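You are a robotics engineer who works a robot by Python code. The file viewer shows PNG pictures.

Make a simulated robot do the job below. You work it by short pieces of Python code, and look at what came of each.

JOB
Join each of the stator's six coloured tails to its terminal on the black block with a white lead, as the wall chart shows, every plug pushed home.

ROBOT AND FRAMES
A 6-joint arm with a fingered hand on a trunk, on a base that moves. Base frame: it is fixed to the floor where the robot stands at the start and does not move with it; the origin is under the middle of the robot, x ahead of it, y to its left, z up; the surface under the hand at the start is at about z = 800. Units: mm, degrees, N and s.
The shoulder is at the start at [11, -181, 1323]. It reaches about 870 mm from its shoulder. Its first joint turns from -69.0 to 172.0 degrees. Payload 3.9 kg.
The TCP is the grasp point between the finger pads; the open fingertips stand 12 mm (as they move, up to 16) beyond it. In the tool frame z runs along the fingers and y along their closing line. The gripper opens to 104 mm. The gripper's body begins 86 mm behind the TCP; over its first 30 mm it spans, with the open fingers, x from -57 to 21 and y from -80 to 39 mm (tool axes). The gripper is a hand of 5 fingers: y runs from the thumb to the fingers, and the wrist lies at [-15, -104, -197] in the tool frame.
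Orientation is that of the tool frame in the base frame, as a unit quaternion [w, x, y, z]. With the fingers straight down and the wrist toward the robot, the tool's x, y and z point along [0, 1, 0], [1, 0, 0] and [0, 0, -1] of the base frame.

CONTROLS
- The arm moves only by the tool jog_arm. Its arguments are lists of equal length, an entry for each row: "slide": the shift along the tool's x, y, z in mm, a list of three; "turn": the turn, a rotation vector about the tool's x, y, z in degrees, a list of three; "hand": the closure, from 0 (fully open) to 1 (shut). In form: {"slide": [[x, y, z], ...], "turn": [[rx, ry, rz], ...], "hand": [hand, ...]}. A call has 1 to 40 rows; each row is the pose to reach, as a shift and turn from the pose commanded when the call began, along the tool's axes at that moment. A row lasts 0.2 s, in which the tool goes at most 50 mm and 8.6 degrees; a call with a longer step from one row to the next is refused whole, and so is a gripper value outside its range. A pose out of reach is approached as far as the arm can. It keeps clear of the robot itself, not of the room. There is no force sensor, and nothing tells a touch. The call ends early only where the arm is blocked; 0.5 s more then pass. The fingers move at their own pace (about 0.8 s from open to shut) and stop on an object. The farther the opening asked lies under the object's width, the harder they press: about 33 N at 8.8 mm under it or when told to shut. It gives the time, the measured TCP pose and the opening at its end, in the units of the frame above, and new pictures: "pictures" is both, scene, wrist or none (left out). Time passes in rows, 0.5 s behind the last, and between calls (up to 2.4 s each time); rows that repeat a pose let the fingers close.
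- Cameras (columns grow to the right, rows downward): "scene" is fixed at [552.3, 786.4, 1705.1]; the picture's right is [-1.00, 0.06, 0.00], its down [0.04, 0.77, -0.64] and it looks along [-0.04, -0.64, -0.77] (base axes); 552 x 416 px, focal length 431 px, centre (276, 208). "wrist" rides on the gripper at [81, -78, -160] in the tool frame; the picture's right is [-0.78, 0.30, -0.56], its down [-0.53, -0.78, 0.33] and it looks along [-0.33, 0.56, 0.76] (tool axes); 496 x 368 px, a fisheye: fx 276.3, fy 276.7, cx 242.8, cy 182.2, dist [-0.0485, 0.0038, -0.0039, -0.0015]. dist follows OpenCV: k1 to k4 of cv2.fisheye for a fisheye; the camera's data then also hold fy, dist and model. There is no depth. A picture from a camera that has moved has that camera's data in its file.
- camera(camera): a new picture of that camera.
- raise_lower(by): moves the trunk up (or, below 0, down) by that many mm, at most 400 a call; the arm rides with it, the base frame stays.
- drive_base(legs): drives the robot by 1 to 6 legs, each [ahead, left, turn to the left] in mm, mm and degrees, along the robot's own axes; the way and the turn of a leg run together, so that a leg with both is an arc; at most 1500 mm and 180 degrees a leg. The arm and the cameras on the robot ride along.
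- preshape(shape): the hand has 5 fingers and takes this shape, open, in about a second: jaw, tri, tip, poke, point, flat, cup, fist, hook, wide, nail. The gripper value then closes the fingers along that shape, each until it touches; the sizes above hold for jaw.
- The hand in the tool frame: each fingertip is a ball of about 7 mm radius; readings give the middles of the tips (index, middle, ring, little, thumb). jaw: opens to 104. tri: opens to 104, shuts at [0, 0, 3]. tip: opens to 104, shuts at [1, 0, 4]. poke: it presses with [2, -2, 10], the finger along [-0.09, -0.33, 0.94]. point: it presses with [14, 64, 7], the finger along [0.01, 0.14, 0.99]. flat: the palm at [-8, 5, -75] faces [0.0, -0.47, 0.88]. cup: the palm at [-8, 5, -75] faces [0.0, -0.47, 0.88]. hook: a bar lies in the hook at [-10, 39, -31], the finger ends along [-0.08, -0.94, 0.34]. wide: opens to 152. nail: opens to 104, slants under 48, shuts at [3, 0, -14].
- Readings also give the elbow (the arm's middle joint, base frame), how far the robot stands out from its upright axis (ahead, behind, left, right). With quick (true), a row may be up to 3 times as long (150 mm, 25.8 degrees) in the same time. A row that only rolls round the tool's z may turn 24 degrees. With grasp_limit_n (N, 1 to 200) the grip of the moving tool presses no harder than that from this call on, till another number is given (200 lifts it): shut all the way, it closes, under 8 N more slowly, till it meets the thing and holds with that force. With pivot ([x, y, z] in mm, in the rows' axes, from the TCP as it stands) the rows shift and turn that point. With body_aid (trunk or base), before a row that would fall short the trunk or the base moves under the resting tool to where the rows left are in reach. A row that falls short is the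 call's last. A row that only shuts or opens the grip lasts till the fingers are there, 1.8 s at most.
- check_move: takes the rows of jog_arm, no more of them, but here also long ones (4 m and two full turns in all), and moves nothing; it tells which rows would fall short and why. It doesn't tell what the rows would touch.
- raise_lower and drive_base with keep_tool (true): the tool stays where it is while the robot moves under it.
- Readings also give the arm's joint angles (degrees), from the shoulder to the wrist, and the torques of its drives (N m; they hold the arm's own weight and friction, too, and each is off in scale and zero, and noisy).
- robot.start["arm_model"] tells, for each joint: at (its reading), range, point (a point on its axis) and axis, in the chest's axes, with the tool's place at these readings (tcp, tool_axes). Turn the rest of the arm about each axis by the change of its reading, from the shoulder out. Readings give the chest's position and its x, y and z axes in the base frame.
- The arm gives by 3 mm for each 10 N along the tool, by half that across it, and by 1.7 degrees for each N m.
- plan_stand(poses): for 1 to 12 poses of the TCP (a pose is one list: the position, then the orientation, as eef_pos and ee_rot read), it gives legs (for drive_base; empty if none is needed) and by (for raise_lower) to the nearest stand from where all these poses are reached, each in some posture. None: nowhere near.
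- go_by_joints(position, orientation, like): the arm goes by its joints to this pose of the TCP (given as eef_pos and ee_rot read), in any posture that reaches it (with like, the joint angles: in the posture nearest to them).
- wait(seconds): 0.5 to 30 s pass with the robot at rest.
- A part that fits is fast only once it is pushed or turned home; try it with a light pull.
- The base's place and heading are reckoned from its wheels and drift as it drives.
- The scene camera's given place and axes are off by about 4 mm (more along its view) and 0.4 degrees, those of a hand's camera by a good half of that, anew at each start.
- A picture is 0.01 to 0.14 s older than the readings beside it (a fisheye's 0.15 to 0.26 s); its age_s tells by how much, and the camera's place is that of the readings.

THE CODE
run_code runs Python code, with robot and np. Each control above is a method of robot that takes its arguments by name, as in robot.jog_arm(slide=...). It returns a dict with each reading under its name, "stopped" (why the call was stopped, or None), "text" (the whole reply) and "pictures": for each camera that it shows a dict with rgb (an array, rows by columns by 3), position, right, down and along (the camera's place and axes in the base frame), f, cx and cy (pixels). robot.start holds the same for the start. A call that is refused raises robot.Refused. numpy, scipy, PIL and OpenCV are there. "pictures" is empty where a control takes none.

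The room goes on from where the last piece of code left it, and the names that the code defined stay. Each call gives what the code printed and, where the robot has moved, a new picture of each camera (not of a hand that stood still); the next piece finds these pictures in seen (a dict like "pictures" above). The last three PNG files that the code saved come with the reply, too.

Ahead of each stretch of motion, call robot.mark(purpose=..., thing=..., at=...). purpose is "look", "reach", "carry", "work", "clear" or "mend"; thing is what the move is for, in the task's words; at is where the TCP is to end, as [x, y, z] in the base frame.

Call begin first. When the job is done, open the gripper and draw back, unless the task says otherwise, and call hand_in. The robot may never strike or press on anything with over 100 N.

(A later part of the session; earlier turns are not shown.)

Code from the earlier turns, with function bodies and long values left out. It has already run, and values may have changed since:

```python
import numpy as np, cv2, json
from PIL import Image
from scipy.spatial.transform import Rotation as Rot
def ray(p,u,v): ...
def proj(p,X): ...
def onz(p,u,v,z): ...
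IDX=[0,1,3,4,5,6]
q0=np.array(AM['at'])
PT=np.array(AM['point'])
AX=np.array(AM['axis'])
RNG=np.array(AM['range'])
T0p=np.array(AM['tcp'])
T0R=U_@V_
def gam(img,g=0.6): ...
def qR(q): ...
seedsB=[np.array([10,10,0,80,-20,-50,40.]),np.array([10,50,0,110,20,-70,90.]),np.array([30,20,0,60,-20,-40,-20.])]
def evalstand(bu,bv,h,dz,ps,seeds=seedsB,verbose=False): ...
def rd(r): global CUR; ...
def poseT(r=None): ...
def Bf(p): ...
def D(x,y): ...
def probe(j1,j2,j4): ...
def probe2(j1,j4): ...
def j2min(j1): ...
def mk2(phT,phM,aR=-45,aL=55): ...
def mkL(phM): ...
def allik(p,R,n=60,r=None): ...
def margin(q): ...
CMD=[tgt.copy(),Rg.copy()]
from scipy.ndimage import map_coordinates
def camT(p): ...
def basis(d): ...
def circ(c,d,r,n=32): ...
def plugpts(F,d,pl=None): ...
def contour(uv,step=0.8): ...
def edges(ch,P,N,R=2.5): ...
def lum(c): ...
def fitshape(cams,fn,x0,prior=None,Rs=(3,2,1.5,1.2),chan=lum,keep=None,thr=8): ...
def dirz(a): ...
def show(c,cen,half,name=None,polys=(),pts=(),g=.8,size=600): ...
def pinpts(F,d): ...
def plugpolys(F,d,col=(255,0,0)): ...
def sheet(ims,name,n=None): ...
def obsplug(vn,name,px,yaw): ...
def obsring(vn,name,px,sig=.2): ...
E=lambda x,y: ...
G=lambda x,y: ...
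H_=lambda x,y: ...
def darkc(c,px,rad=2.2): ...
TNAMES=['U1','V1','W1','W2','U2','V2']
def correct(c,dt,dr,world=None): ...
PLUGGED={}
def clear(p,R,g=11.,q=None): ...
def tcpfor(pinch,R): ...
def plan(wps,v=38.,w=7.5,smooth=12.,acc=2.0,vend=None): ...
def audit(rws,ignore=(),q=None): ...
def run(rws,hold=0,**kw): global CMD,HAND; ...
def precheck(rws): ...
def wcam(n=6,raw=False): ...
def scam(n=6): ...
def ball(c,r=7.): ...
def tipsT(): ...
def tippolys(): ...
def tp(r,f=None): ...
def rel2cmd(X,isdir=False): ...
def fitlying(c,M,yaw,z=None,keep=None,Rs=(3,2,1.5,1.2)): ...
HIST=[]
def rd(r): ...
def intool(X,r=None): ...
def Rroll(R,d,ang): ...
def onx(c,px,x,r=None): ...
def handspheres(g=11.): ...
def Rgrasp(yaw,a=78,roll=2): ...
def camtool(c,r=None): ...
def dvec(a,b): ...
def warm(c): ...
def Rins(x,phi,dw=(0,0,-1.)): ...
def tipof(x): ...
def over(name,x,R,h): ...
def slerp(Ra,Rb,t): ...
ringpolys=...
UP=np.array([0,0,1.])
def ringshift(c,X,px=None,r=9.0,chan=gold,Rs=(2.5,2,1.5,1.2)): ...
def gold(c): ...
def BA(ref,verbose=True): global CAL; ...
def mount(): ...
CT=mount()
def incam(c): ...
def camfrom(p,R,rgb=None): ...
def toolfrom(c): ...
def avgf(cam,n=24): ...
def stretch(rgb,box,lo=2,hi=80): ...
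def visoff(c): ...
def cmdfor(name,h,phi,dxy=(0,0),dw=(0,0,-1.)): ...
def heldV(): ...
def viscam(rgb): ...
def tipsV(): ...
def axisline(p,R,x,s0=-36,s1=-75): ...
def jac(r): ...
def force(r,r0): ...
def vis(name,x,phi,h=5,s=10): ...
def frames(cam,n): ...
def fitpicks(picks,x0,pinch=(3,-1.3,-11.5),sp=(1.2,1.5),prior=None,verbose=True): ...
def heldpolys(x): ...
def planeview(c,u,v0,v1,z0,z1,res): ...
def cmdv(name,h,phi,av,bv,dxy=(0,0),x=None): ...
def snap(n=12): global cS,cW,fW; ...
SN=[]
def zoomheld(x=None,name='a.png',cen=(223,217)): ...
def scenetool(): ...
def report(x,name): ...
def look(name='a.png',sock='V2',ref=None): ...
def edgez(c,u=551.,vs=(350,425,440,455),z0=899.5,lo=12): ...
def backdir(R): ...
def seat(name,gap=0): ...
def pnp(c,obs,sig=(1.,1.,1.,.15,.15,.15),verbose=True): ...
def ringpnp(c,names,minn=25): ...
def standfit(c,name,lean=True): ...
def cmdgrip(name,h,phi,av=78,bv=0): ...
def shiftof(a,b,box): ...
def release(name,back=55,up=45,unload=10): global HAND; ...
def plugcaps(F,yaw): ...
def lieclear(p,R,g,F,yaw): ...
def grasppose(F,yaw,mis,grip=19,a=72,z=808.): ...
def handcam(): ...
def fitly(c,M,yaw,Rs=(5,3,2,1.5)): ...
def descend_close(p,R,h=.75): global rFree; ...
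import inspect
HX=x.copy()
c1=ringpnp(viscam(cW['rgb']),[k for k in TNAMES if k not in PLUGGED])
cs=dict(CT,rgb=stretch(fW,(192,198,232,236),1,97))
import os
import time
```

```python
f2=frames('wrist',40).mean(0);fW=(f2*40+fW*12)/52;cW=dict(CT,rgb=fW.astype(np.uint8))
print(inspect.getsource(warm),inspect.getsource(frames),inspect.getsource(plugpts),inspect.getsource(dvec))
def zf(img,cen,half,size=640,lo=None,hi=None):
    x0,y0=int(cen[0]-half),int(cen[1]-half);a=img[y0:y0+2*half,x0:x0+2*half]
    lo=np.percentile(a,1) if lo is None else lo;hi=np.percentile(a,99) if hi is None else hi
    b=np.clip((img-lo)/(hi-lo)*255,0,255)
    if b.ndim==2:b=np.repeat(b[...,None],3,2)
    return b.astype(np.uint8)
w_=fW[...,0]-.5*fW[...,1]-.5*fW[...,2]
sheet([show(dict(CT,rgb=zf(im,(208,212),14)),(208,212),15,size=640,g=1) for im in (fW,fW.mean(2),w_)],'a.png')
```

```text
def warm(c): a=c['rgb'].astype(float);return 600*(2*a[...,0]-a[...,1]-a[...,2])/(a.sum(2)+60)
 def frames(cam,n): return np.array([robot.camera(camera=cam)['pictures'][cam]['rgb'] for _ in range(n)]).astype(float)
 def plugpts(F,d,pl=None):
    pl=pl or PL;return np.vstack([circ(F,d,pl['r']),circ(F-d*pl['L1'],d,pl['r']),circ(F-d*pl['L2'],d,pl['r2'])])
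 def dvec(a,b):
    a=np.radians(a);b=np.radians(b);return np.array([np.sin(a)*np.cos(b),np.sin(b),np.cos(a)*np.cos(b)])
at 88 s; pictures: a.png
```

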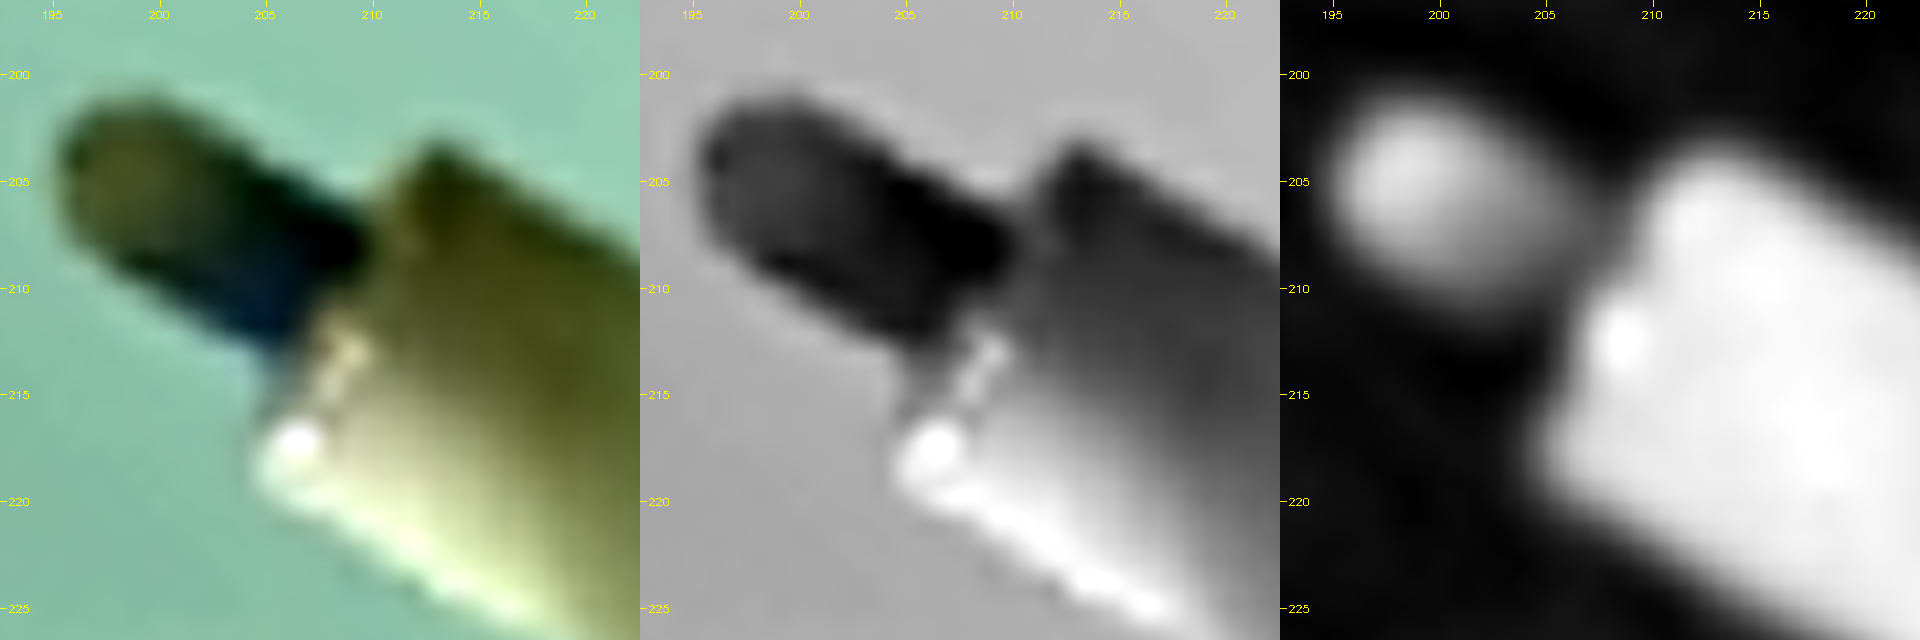

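```python
c=dict(CT,rgb=cW['rgb'])
pk=[(c,'tip',(195.6,203.8),.6),(c,'rim',(210,206.5),.5),(c,'rim',(204.9,214.3),.5),(c,'rim',(211.8,208),.5),(c,'rim',(210.3,213),.5),(c,'rim',(208.6,216.3),.5),
(c,'side',(215,204.4),.4),(c,'side',(222,208.3),.4),(c,'side',(233,214.7),.4),(c,'side',(207,220.8),.4),(c,'side',(215,225.4),.4),(c,'side',(226,231.3),.5),(c,'pinside',(205,204),.5),(c,'pinside',(200,210.4),.5),(c,'rear',(254.3,238),1.2)]
x2=fitpicks(pk,[26,-3,-6,81,2],pinch=(3,-3.3,-10.3))
OFF=visoff(c1);report(x2,'U2')
# grasp-time picture
s=SN[-3];cg=camfrom(*s['cmd'],s['w']['rgb']);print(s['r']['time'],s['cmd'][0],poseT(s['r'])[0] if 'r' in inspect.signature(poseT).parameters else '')
s2=SN[-2];p_,R_=s2['cmd'];p_=p_+[.8,0,.6]
sheet([show(dict(CT,rgb=stretch(fW,(192,198,232,236),1,97)),(225,220),34,polys=heldpolys(x2),size=640,g=1),show(dict(CT,rgb=s['w']['rgb']),(225,220),34,polys=heldpolys(x2),size=640,g=.7),show(s2['s'],(280,322),16,polys=axisline(p_,R_,HX)+[(circ(p_+R_@np.array(t),UP,7),(0,255,255)) for t in ([3.5,7,-12.5],[3,-13,-15.5])],size=640,g=.7)],'a.png')
```

```text
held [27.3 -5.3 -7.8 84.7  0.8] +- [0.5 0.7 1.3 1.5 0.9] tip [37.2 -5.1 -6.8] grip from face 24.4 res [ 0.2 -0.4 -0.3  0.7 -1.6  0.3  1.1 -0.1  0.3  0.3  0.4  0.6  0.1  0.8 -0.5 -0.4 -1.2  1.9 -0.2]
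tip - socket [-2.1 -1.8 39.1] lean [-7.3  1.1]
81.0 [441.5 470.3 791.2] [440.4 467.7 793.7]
at 88 s; pictures: a.png
```

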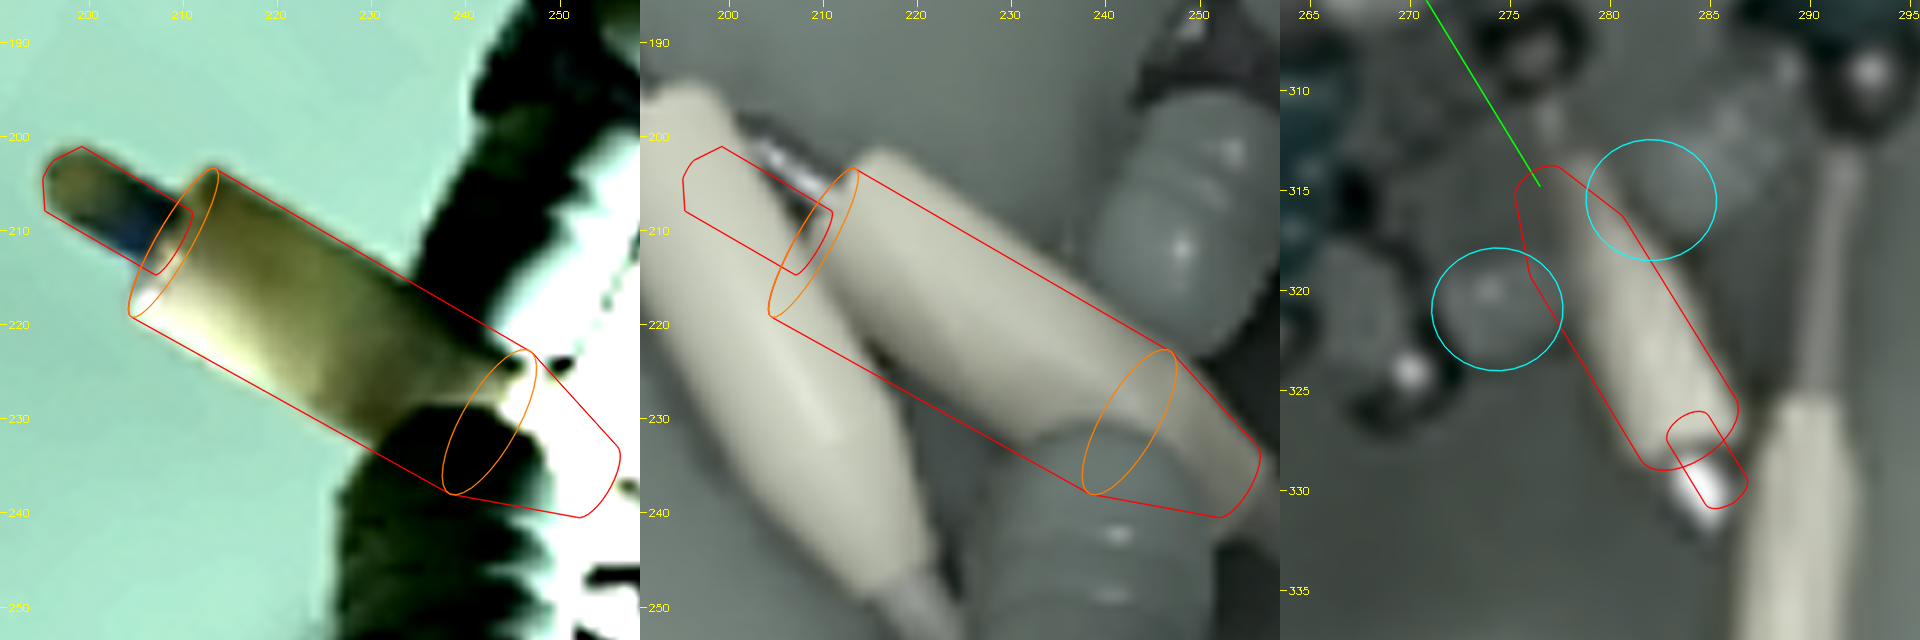

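```python
cl=dict(CT,rgb=SN[-2]['w']['rgb'])
pkl=[(cl,'tip',(198.6,200.4),.8),(cl,'rim',(211.3,207.3),.5),(cl,'rim',(213.3,203.3),.7),(cl,'rim',(207.5,213),.7),(cl,'side',(222,204.9),.4),(cl,'side',(238,215.6),.4),(cl,'side',(212,220.3),.5),(cl,'side',(228,231.2),.5),(cl,'pinside',(207,202.3),.6),(cl,'pinside',(204,208),.6),(cl,'rear',(254.8,238.3),1.2)]
for a0 in (68,72,76,80,84):
    x=fitpicks(pkl,[24,-2,-6,a0,5],pinch=(3,-2.8,-10.8),prior=(np.array([25,0,0,a0,5]),np.array([99,99,99,.1,99])),verbose=False)
    d=dvec(*x[3:]);print(a0,x,'s',round((x[:3]-[3,-2.8,-10.8])@d,1),'scene rear,tip',proj(s2['s'],p_+R_@(x[:3]-36*d)),proj(s2['s'],p_+R_@(x[:3]+10*d)))
for a0 in (72,76,80,84,88):
    x=fitpicks(pk,[26,-3,-6,a0,2],pinch=(3,-3.3,-10.3),prior=(np.array([25,0,0,a0,5]),np.array([99,99,99,.1,99])),verbose=False)
    d=dvec(*x[3:]);print(a0,x,'s',round((x[:3]-[3,-2.8,-10.8])@d,1),'axis at pinch',x[:3]-d*((x[0]-3)/d[0]),end=' ');report(x,'U2')
print(CT['position'])
```

```text
68 [24.3  0.3 -1.7 68.  12.9] s 23.3 scene rear,tip [277.4 313.7] [284.2 333.5]
72 [25.5 -0.3 -3.  72.  11.1] s 23.8 scene rear,tip [277.3 314.1] [284.8 333.1]
76 [25.8 -1.1 -4.5 76.   9.1] s 23.6 scene rear,tip [277.  314.3] [285.3 332.3]
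80 [26.  -2.  -6.1 80.   7.2] s 23.4 scene rear,tip [276.8 314.5] [285.7 331.4]
84 [26.2 -2.9 -7.8 84.   5.2] s 23.3 scene rear,tip [276.7 314.7] [286.2 330.5]
72 [25.5 -2.7 -2.8 72.   7.5] s 23.6 axis at pinch [  3.   -5.8 -10.1] tip - socket [ 6.1 -3.  39.6] lean [ 6.9 -0.6]
76 [25.9 -3.6 -4.4 76.   4.6] s 23.6 axis at pinch [  3.   -5.5 -10.1] tip - socket [ 3.4 -2.8 39.5] lean [ 1.9 -0.8]
80 [26.6 -4.4 -5.9 80.   2.8] s 23.9 axis at pinch [  3.   -5.5 -10.1] tip - socket [ 0.9 -2.3 39.2] lean [-2.4  0. ]
84 [27.2 -5.1 -7.5 84.   1.1] s 24.3 axis at pinch [  3.   -5.6 -10. ] tip - socket [-1.7 -1.9 39.1] lean [-6.6  1. ]
88 [27.7 -5.9 -9.  88.  -0.5] s 24.8 axis at pinch [ 3.  -5.6 -9.8] tip - socket [-4.1 -1.4 39. ] lean [-10.7   2. ]
[  80.   -82.2 -161.1]
at 88 s; pictures: none, as the robot has not moved
```

```python
def widths(c,img,F,d,ss,r=5.9):
    lin=(img/255.)**2.2;chs=dict(w=2*lin[...,0]-lin[...,1]-lin[...,2],wg=2*img[...,0]-img[...,1]-img[...,2],wn=600*(2*img[...,0]-img[...,1]-img[...,2])/(img.sum(2)+60));out={}
    n=np.cross(d,F-c['position']);n/=np.linalg.norm(n);ts=np.arange(-9.5,9.51,.05)
    for k,ch in chs.items():
        o=[]
        for s0,s1 in ss:
            pr=np.mean([map_coordinates(ch,proj(c,F-d*s+ts[:,None]*n).T[::-1],order=3) for s in np.arange(s0,s1,.3)],0);e=[]
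            for sg in (-1,1):
                t=ts*sg;ins=pr[(t>3)&(t<3.8)].mean();outs=pr[t>8.5].mean();m=(t>3.8)&(t<8.5);e.append(3.8+((pr[m]-outs)/(ins-outs)).sum()*.05)
            o.append((round(e[0],2),round(e[1],2),round(e[0]+e[1],2)))
        out[k]=o
    for k,v in out.items(): print('  ',k,np.array(v).tolist())
x=fitpicks(pk,[26,-3,-6,82,2],pinch=(3,-3.3,-10.3),prior=(np.array([25,0,0,82,5]),np.array([99,99,99,.1,99])))
widths(CT,fW,x[:3],dvec(*x[3:]),[(3,6),(6,9),(9,13)])
print('V2');widths(c1,fW,CAL['pts']['V2']+[0,0,.5],-UP,[(12,16),(16,20),(20,24)])
```

```text
held [26.9 -4.8 -6.7 82.   1.9] +- [0.4 0.6 1.2 0.1 0.7] tip [36.8 -4.4 -5.3] grip from face 24.1 res [ 0.2 -0.2  0.5  1.6 -0.8  1.1  1.8  0.1  0.4  0.2  0.5  0.7  0.2  1.  -0.5  0.1 -1.   1.9 -0.2  0.  -0.  -0.1  0.1 -0. ]
   w [[6.01, 5.61, 11.62], [6.06, 5.81, 11.87], [5.98, 5.75, 11.73]]
   wg [[5.83, 5.67, 11.49], [5.89, 5.86, 11.75], [5.8, 5.72, 11.52]]
   wn [[5.7, 5.69, 11.39], [5.78, 5.87, 11.65], [5.66, 5.69, 11.35]]
V2
   w [[5.92, 5.63, 11.55], [6.0, 5.62, 11.63], [6.06, 5.6, 11.65]]
   wg [[5.85, 5.85, 11.7], [5.94, 5.85, 11.79], [6.03, 5.85, 11.88]]
   wn [[5.79, 5.97, 11.76], [5.88, 5.99, 11.87], [6.0, 5.98, 11.98]]
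at 88 s; pictures: none, as the robot has not moved
```

```python
HX=x.copy();cH=c1
V2fit=standfit(c1,'V2')
p1,R1=cmdv('U2',3,55,80,2,dxy=(.7,0))
rw=plan([(p1+[0,0,14],R1,1.),(p1,R1,1.)],v=12,smooth=4);audit(rw)
robot.mark(purpose='carry',thing='white lead plug to terminal U2',at=Bf(p1))
run(rw,grasp_limit_n=15)
snap(16);cv_=viscam(cW['rgb']);standfit(cv_,'V2');print('edge',edgez(cv_));report(HX,'U2')
sheet([show(cv_,(205,225),64,polys=ringpolys(TNAMES)+heldV()+seat('V2',.5),size=900,g=.6),show(cS,(205,255),40,size=900,g=.7)],'a.png')
```

```text
V2 gap, side, lean [ 1.3 -0.7 -1.2] 0.29 [106]
5 rows; joint margins [ 69.6  34.5  27.1 101.8  64.  142.5] end q [  6.5  34.6  52.1 -62.2 -47.4  29.5] | near: {'p_V2': (15.5, 'row4', 's15')}
t 88.9 T [654.8 395.9 939.2] gap 1.0 q [  6.1  34.5  53.3 -61.7 -48.1  28.4] stop None
   meas-cmd [-0.3  0.2  0.3] rot [-0.2 -0.   0. ] tips [4.0, 5.7, -11.6] [2.4, -14.1, -13.8] tau [ 9.1 13.3  6.1 -0.6 -0.6  0. ]
V2 gap, side, lean [-0.8  0.1 -0.9] 0.33 [107]
edge [897.2 897.2 897.2 898.5]
tip - socket [ 0.7 -0.   3. ] lean [-1.7  1.1]
at 89 s; pictures: scene, wrist, a.png
```

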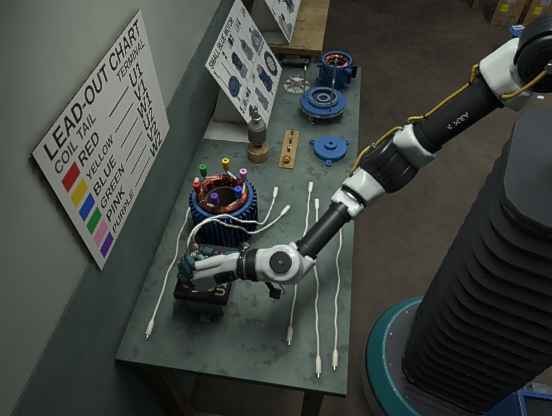

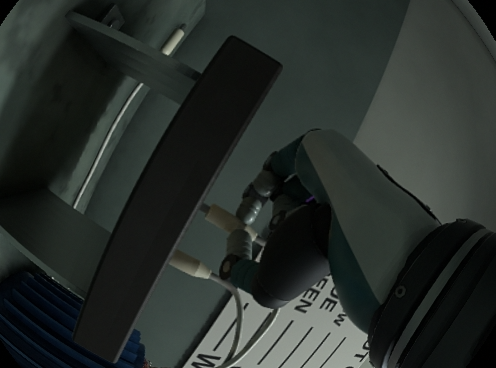

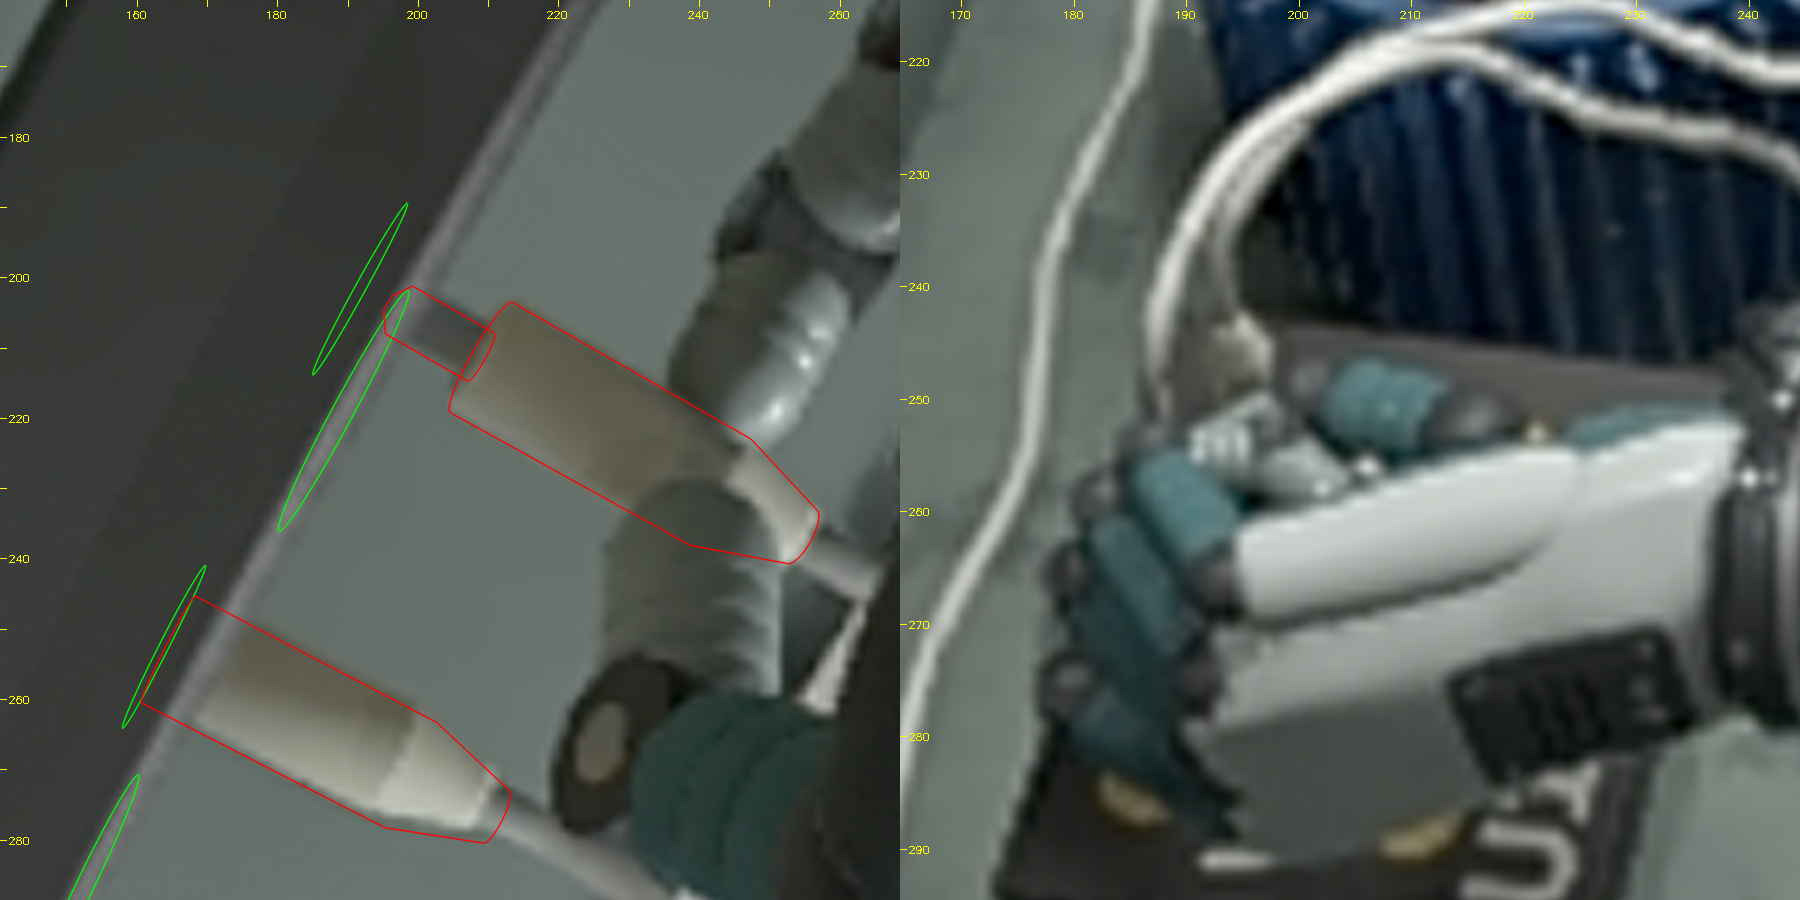

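```python
rB=CUR
p2=CMD[0]+[0,.5,0];R2=CMD[1].copy()
robot.mark(purpose='work',thing='push the plug home in U2',at=Bf(p2-[0,0,28]))
run([(p2-[0,0,z],R2,1.) for z in (2,5,8,11,13)],grasp_limit_n=15)
def look2(ref,sock,nb=(),name='a.png',cen=(215,228),half=50):
    snap(12);cv_=viscam(cW['rgb']);p,R=CMD[0]+OFF[0],OFF[1]@CMD[1]
    for k in nb: standfit(cv_,k)
    print('edge',edgez(cv_),'force',force(CUR,ref));report(HX,sock)
    sheet([show(cv_,cen,half,polys=heldV()+sum([seat(k,.5) for k in nb],[]),size=900,g=.6),show(cS,proj(cS,p+R@(HX[:3]-40*dvec(*HX[3:]))),30,polys=axisline(p,R,HX),size=900,g=.7)],name)
look2(rB,'U2',['V2'])
```

```text
t 90.2 T [655.8 397.6 931.1] gap 1.4 q [  7.5  33.8  49.8 -64.6 -46.9  31.2] stop None
   meas-cmd [0.6 1.5 5.2] rot [-0.1 -0.2 -0. ] tips [4.0, 5.7, -11.6] [2.1, -14.0, -14.0] tau [5.9 9.1 3.7 0.5 0.1 0.3]
V2 gap, side, lean [-3.9 -1.7 -2.9] 0.43 [76]
edge [894.2 894.1 894.2 895.4] force (7.8, array([1. , 0.5, 7.5]))
tip - socket [  0.7   0.5 -10. ] lean [-1.7  1.1]
at 90 s; pictures: scene, wrist, a.png
```

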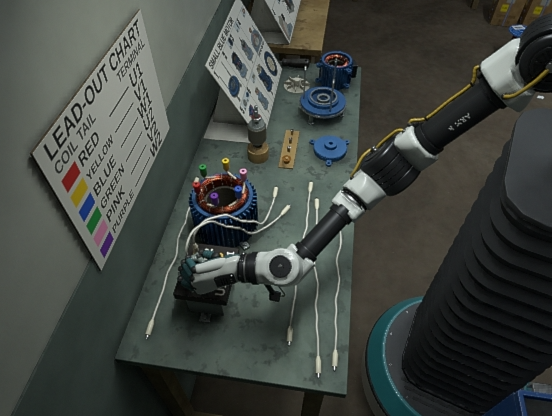

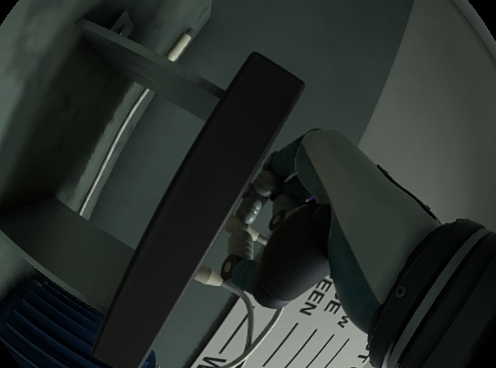

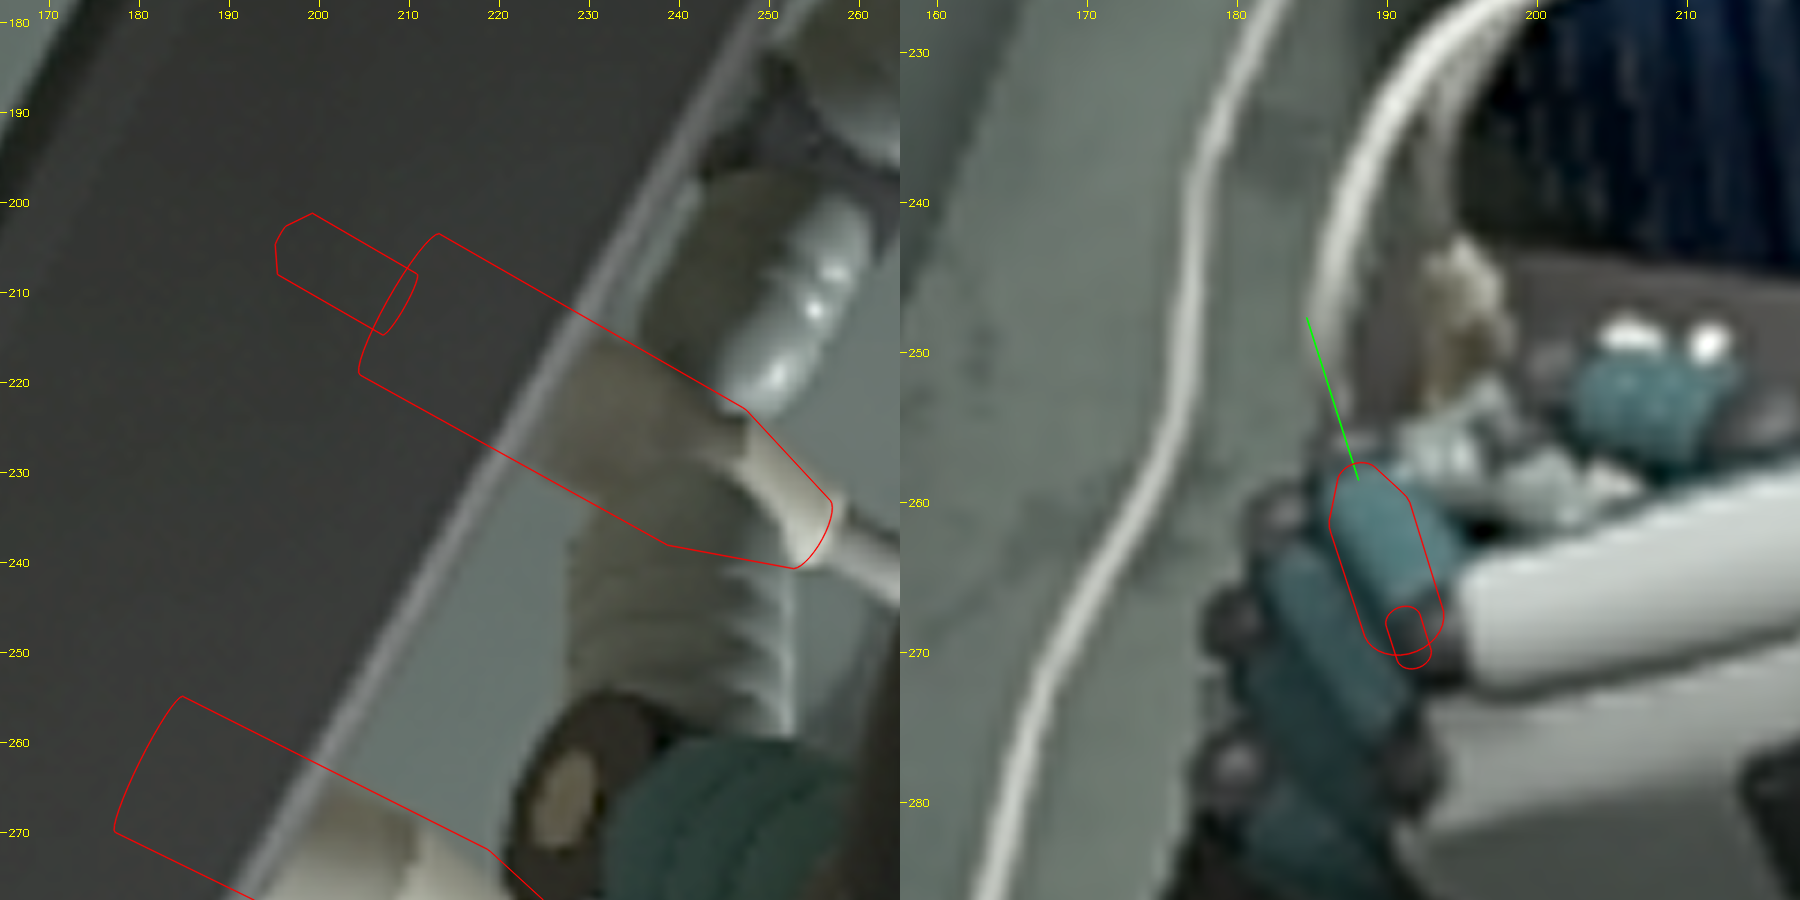

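```python
p2=CMD[0].copy()
run([(p2-[0,0,z],R2,1.) for z in (1,4,7,10,13,15.5)],grasp_limit_n=28)
look2(rB,'U2',[],cen=(235,240))
print([ (h['time'],h['eef_pos'][2]) for h in HIST[:0]],[(h['time'],h['eef_pos'][2]) for h in HIST[-16:-6]])
```

```text
t 91.8 T [655.4 396.4 921.8] gap 0.0 q [  9.1  33.3  45.6 -68.3 -45.5  35.3] stop None
   meas-cmd [ 0.3  0.3 11.4] rot [ 0.2 -0.6  0.1] tips [4.0, 5.7, -11.6] [-1.1, -13.0, -15.7] tau [ 1.5  2.5 -0.9  2.2  1.6  0.7]
edge [888.4 888.1 887.8 888.8] force (21.0, array([-0.2,  1.1, 20.9]))
tip - socket [  0.7   0.5 -25.5] lean [-1.7  1.1]
[] [(58.3, 915.1), (60.0, 913.0), (61.9, 906.4), (63.0, 906.3), (64.1, 906.9), (66.3, 965.3), (69.5, 923.2), (71.1, 920.9), (74.0, 966.8), (77.8, 818.8)]
at 92 s; pictures: scene, wrist, a.png
```

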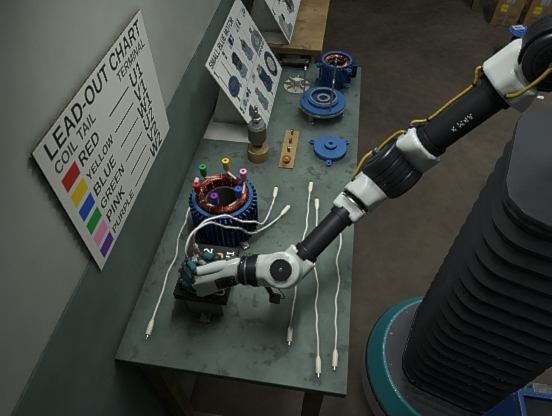

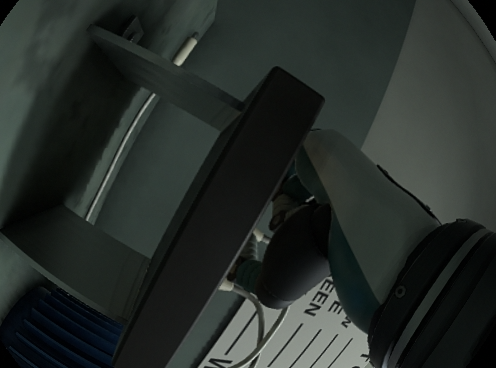

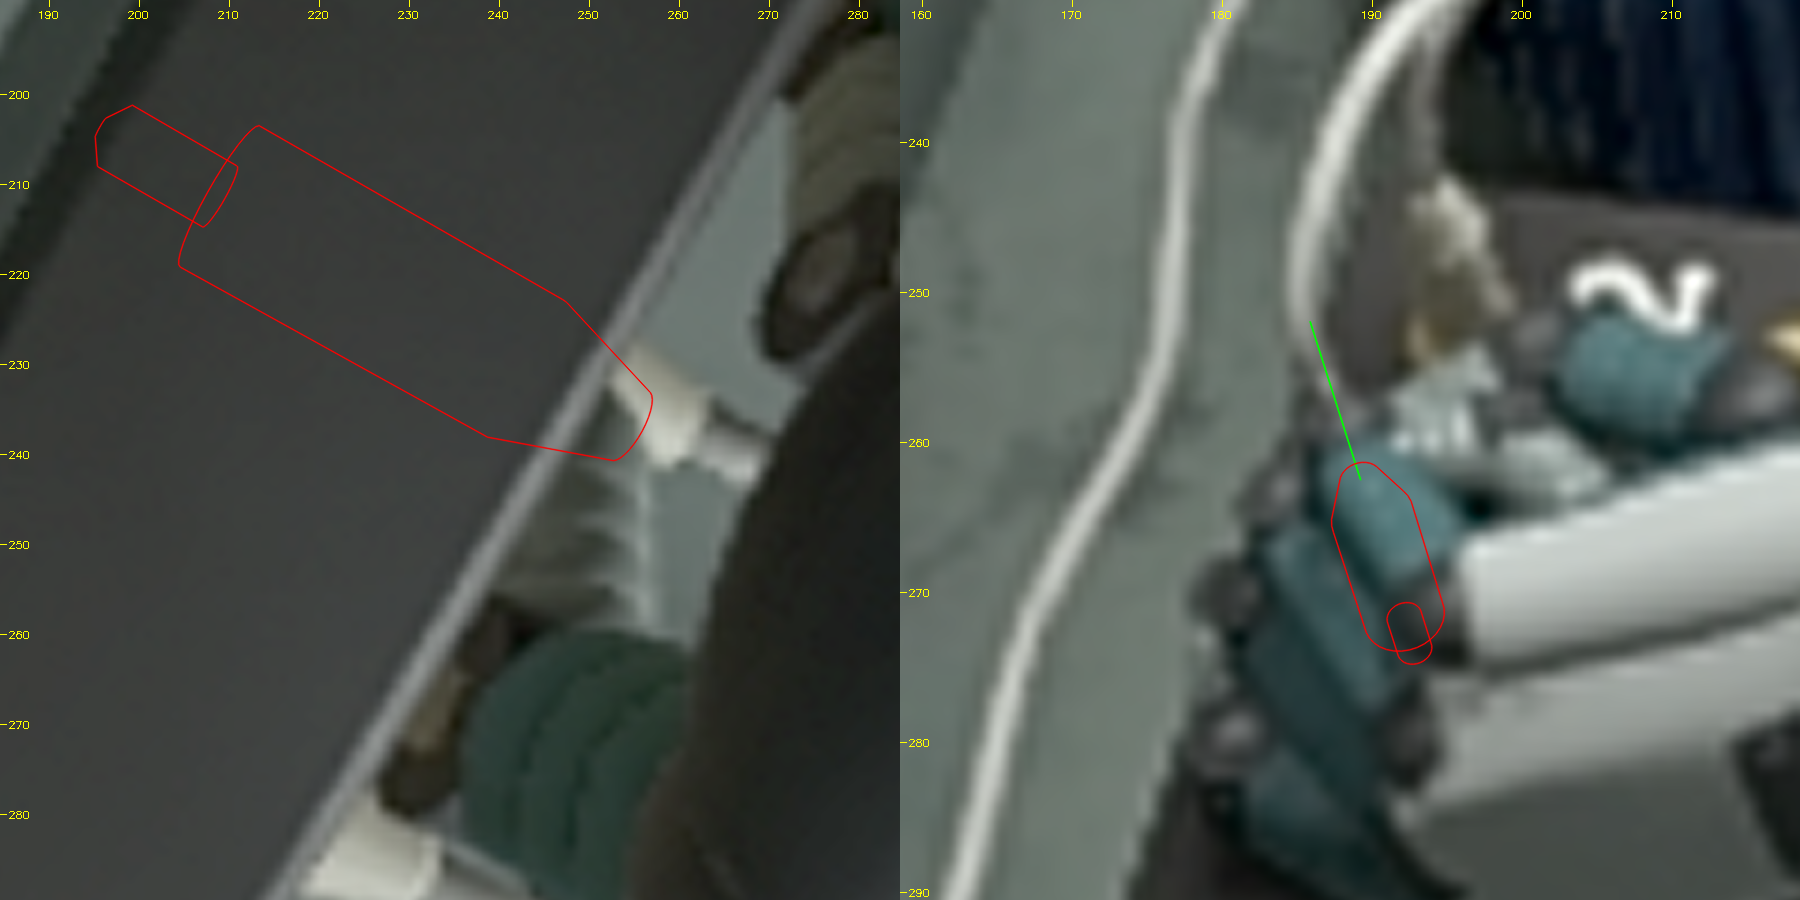

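```python
p2=CMD[0].copy()
robot.mark(purpose='work',thing='light pull on the plug in U2',at=Bf(p2+[0,0,15]))
run([(p2+[0,0,z],R2,1.) for z in (5,11,15)],grasp_limit_n=28)
look2(rB,'U2',[],cen=(235,240))
```

```text
t 92.7 T [655.8 396.9 924. ] gap 0.0 q [  7.5  33.7  49.2 -65.  -46.5  32. ] stop None
   meas-cmd [ 0.7  0.8 -1.4] rot [0.  0.3 0.1] tips [4.0, 5.7, -11.6] [1.1, -13.1, -15.2] tau [ 8.8 14.6  6.1 -0.5 -1.  -0.1]
edge [900.1 900.  899.8 900.8] force (-1.2, array([-0.6,  1.6, -1.3]))
tip - socket [  0.7   0.5 -10.5] lean [-1.7  1.1]
at 93 s; pictures: scene, wrist, a.png
```

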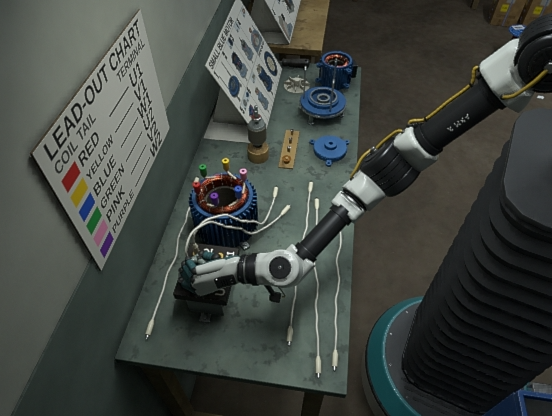

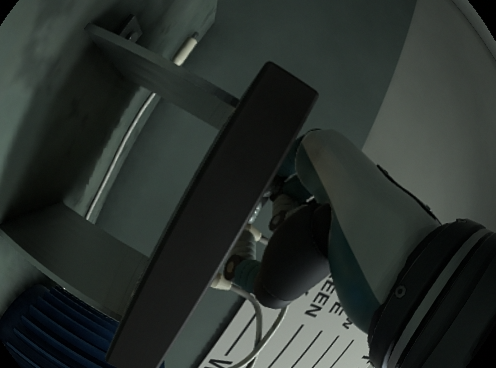

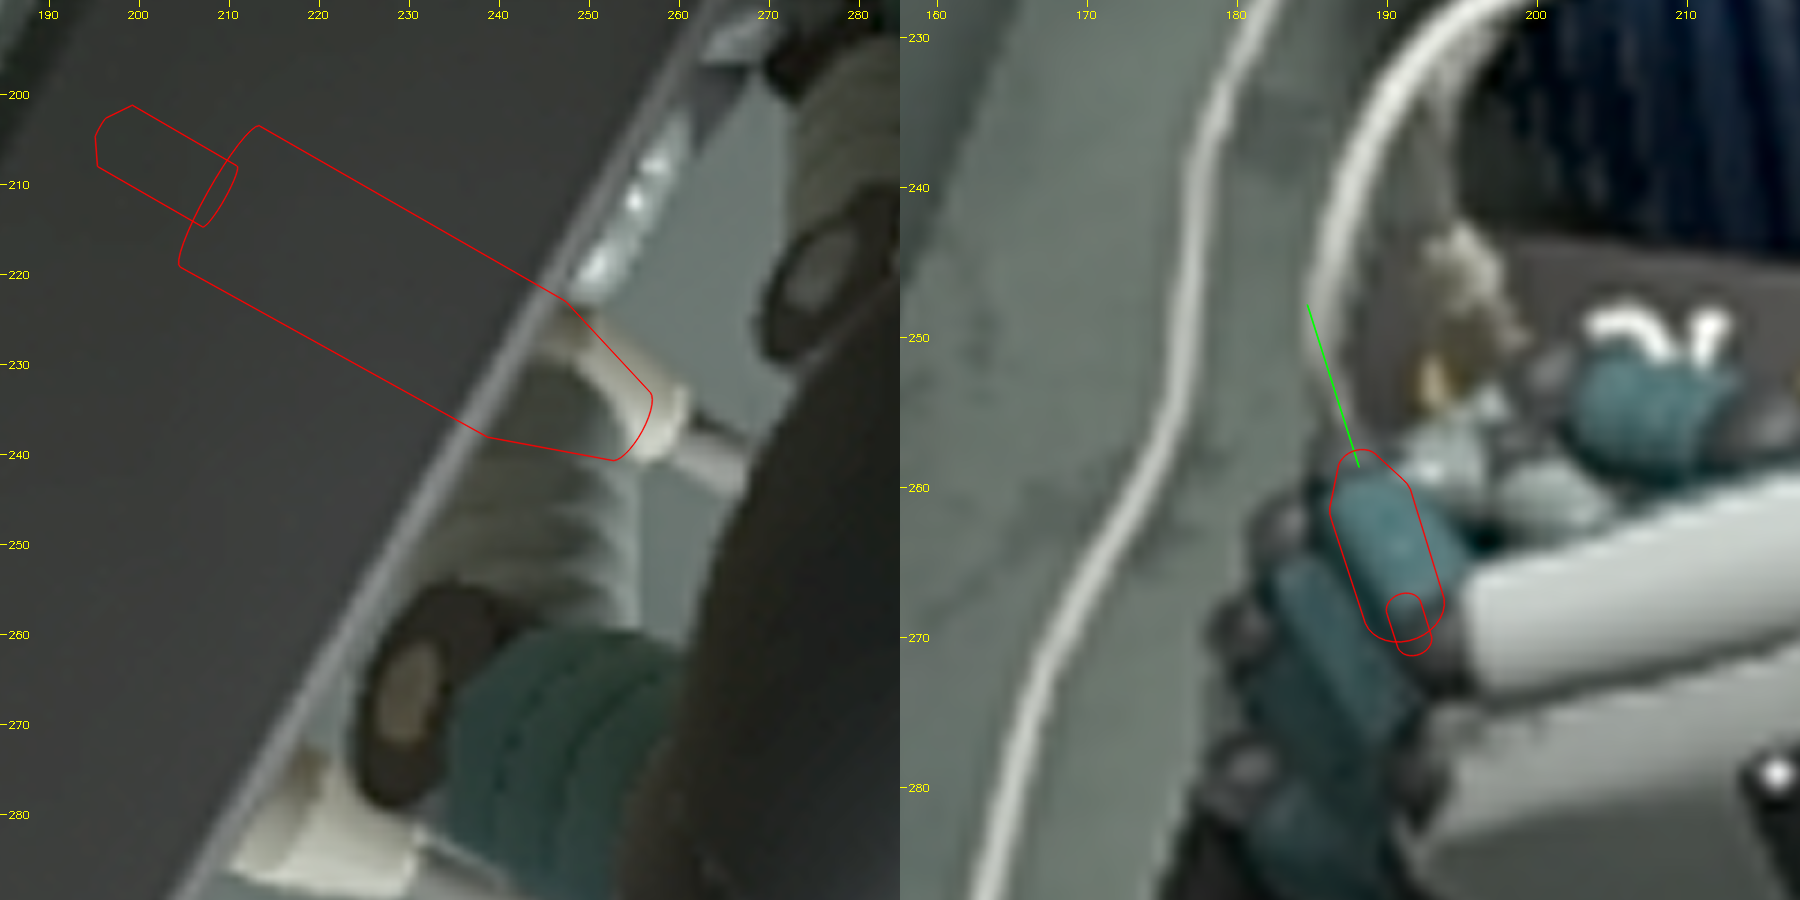

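```python
cS=scam(16);cS2=dict(cS,rgb=gam(cS['rgb'],.8))
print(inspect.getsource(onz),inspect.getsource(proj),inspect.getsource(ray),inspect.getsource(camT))
def orthoT(c,z,u0,u1,v0,v1,res,g=.8):
    vs=np.arange(v1,v0,-res);us=np.arange(u1,u0,-res);VV,UU=np.meshgrid(vs,us);X=np.stack([UU,VV,np.full_like(UU,z)],-1)
    m=proj(c,X).astype(np.float32);im=cv2.remap(gam(c['rgb'],g),m[...,0],m[...,1],cv2.INTER_CUBIC);gr=50 if (v1-v0)>250 else 10 if (v1-v0)<120 else 20
    for v in range(int(np.ceil(v0/gr))*gr,int(v1),gr):
        x=int((v1-v)/res);cv2.line(im,(x,0),(x,8),(255,255,0),1);cv2.putText(im,str(v),(x-12,20),0,0.4,(255,255,0),1)
    for u in range(int(np.ceil(u0/gr))*gr,int(u1),gr):
        y=int((u1-u)/res);cv2.line(im,(0,y),(8,y),(255,255,0),1);cv2.putText(im,str(u),(10,y+4),0,0.4,(255,255,0),1)
    return im
Image.fromarray(orthoT(cS,807,270,790,-120,600,.5)).save('a.png')
```

```text
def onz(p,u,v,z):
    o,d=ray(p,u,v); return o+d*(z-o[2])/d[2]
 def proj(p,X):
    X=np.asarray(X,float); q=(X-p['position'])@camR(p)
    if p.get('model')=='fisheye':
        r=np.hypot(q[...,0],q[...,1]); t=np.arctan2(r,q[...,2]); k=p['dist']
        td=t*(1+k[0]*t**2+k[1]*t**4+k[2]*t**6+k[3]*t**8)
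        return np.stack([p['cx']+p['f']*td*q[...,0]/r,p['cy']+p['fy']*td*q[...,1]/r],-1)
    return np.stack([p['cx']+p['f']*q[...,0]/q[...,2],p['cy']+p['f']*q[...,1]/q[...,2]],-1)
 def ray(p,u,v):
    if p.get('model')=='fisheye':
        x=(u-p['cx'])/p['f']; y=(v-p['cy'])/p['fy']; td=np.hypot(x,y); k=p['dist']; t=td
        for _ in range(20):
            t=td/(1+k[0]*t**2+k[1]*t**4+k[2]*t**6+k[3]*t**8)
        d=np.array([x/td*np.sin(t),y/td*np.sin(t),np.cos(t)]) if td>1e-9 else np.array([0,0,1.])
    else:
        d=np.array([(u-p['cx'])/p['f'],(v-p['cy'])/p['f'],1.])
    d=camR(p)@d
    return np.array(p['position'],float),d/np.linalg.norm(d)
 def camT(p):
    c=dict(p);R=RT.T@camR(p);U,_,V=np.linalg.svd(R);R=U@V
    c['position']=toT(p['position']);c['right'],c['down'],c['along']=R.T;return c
at 93 s; pictures: a.png
```

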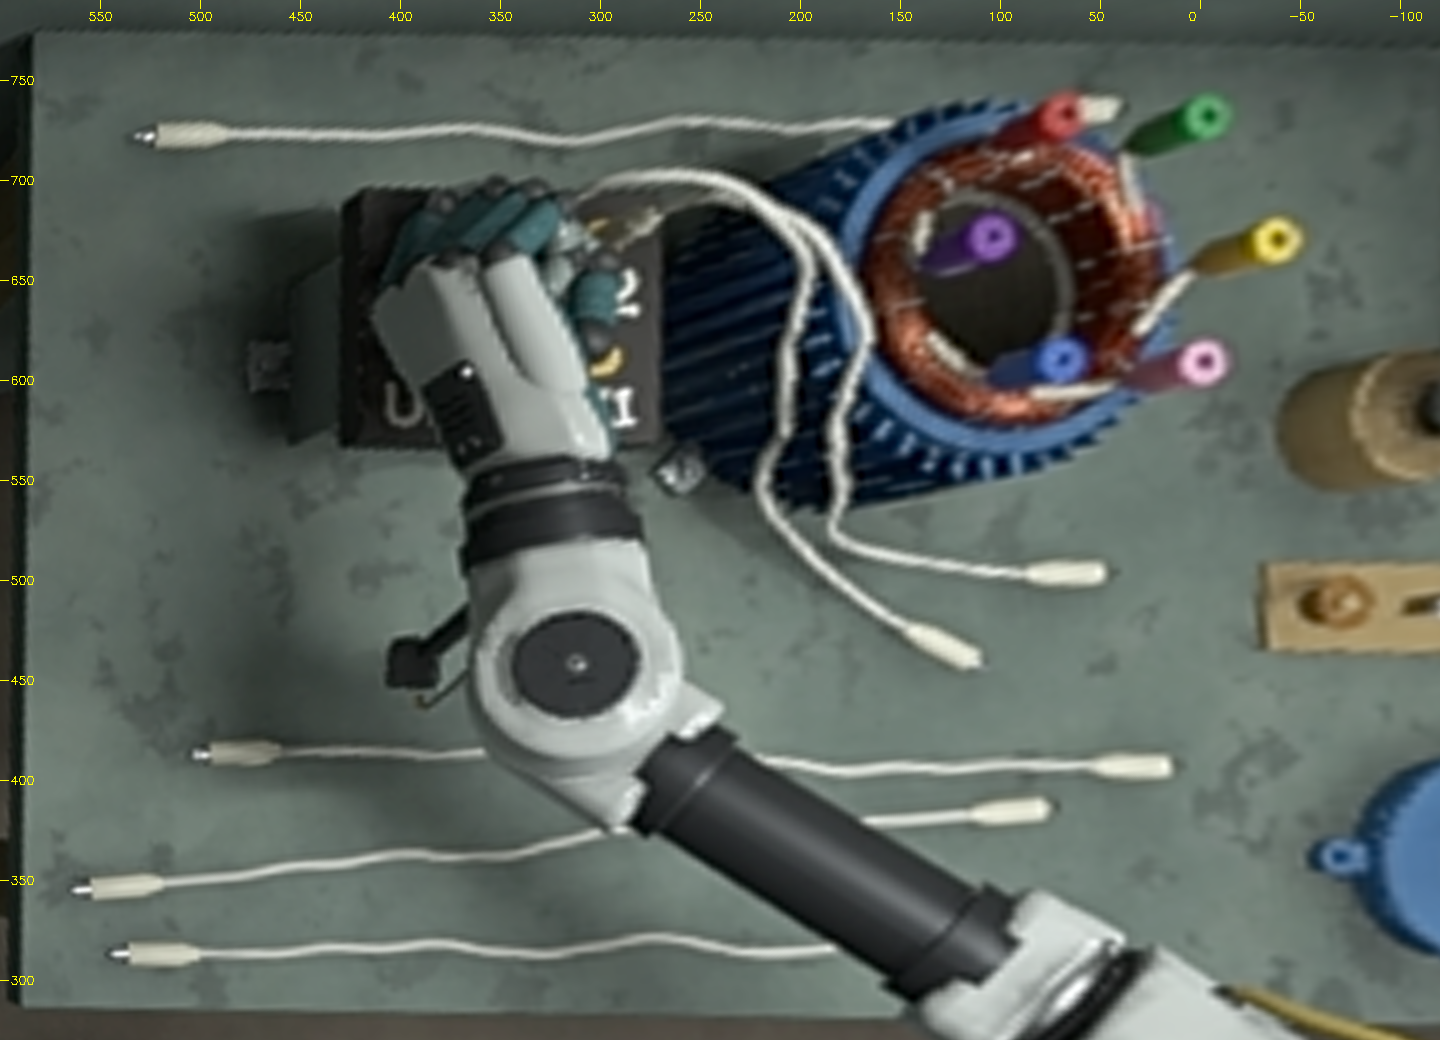

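```python
print(robot.start['arm_model']);print(seedsB,RNG,IDX)
t=time.time();print(evalstand(-129,255,72,27,[('a',*grasppose(np.array([503,48,807.]),-90,0))],verbose=True),time.time()-t)
```

```text
{'at': [14.77, 39.2, 0.0, 132.64, -143.43, 101.83, -154.13], 'range': [[-66.0, 170.0], [-23.0, 147.0], [0.0, 0.0], [2.0, 144.0], [-164.0, 164.0], [-115.0, 115.0], [-172.0, 172.0]], 'point': [[39.6, -107.7, 1.4], [39.6, -177.4, 1.6], [59.2, -240.4, -72.6], [133.9, -387.3, -238.1], [213.8, -359.5, -182.1], [311.4, -215.4, -55.6], [344.6, -215.6, -99.4]], 'axis': [[0.0, -1.0, 0.0029], [-0.9669, -0.0007, -0.2552], [0.0, 0.0, 0.0], [-0.1613, -0.7731, 0.6134], [0.5774, 0.4302, 0.694], [-0.3473, 0.8986, -0.2681], [0.6049, -0.0038, -0.7963]], 'slides': [False, False, False, False, False, False, False], 'tcp': [416.6, -201.3, -252.5], 'tool_axes': [[0.0001, 1.0, -0.0046], [1.0, -0.0001, 0.0039], [0.0039, -0.0046, -1.0]]}
[array([ 10.,  10.,   0.,  80., -20., -50.,  40.]), array([ 10.,  50.,   0., 110.,  20., -70.,  90.]), array([ 30.,  20.,   0.,  60., -20., -40., -20.])] [[ -66.  170.]
 [ -23.  147.]
 [   0.    0.]
 [   2.  144.]
 [-164.  164.]
 [-115.  115.]
 [-172.  172.]] [0, 1, 3, 4, 5, 6]
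a [  -8.4   52.1   42.6   73.1 -109.8 -152.8] -178.4
[-178.4] 0.053281545639038086
at 93 s; pictures: none, as the robot has not moved
```

```python
def rodB(ax,t):
    K=np.array([[0,-ax[2],ax[1]],[ax[2],0,-ax[0]],[-ax[1],ax[0],0]]);return np.eye(3)+np.sin(t)[:,None,None]*K+(1-np.cos(t))[:,None,None]*(K@K)
def fkB(q):
    N=len(q);R=np.tile(np.eye(3),(N,1,1));p=np.zeros((N,3));pts=[];axs=[]
    for i in IDX:
        a=AX[i]/np.linalg.norm(AX[i]);pts.append(R@PT[i]+p);axs.append(R@a);Ri=rodB(a,np.radians(q[:,i]-q0[i]))
        p=p+np.einsum('nij,nj->ni',R,PT[i]-Ri@PT[i]);R=R@Ri
    return R@T0p+p,R@T0R,np.stack(pts,1),np.stack(axs,1)
def ikB(p,R,q,it=25):
    q=np.array(np.broadcast_to(q,(len(p),7)),float);act=np.arange(len(p));E=np.zeros(len(p))
    for _ in range(it):
        pp,RR,pts,axs=fkB(q[act]);e=np.c_[p[act]-pp,200*Rot.from_matrix(R[act]@RR.transpose(0,2,1)).as_rotvec()];n=np.linalg.norm(e,axis=1);E[act]=n
        k=n>.2;act,e,pp,pts,axs=act[k],e[k],pp[k],pts[k],axs[k]
        if not len(act):break
        Jt=np.concatenate([np.cross(axs,pp[:,None]-pts),200*axs],2)
        d=np.degrees(np.linalg.solve(Jt@Jt.transpose(0,2,1)+25*np.eye(6),Jt@e[...,None])[...,0]);d*=np.minimum(1,30/np.abs(d).max(1))[:,None]
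        q[np.ix_(act,IDX)]+=d
    return (q+180)%360-180,E
def marginB(q):
    m=np.minimum(q-RNG[:,0],RNG[:,1]-q)[:,IDX];m[:,1]=np.minimum(np.minimum(m[:,1],q[:,1]-j2min(q[:,0])),72-q[:,1]);m[:,2]=np.minimum(m[:,2],q[:,3]-25);return m
def lyingF(cen,yaw): return np.r_[cen,807.]+17*dirz(yaw)
PK=dict(R1=((503,65),-90),R2=((466,127),-117),R3=((408,33),-90),R3d=((440,175),-125),R4=((386,94),-86),R5=((317,79),-90))
for k,(cen,yaw) in PK.items():
    o=[]
    for mis in (-35,-20,0,20,35):
        p,R=grasppose(lyingF(cen,yaw),yaw,mis,18,75,805);c=clear(p,R,26);c.pop('table');kk=min(c,key=lambda n:c[n][0]);o.append((mis,kk,round(c[kk][0])))
    print(k,o)
print(os.cpu_count())
```

```text
R1 [(-35, 'stator', 11), (-20, 'stator', -12), (0, 't_yellow', -40), (20, 'stator', -39), (35, 't_pink', -41)]
R2 [(-35, 'stator', 3), (-20, 'stator', -15), (0, 'stator', -39), (20, 'stator', -44), (35, 'stator', -39)]
R3 [(-35, 'rotor', 26), (-20, 'stator', 46), (0, 't_pink', 18), (20, 't_pink', 11), (35, 't_pink', 37)]
R3d [(-35, 'stator', 3), (-20, 'stator', -22), (0, 't_pink', -46), (20, 'stator', -39), (35, 't_blue', -33)]
R4 [(-35, 'stator', 30), (-20, 't_pink', 3), (0, 't_pink', 1), (20, 'stator', 36), (35, 'stator', 61)]
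R5 [(-35, 'stator', 89), (-20, 'stator', 68), (0, 'stator', 64), (20, 'stator', 86), (35, 'stator', 116)]
2
at 93 s; pictures: none, as the robot has not moved
```

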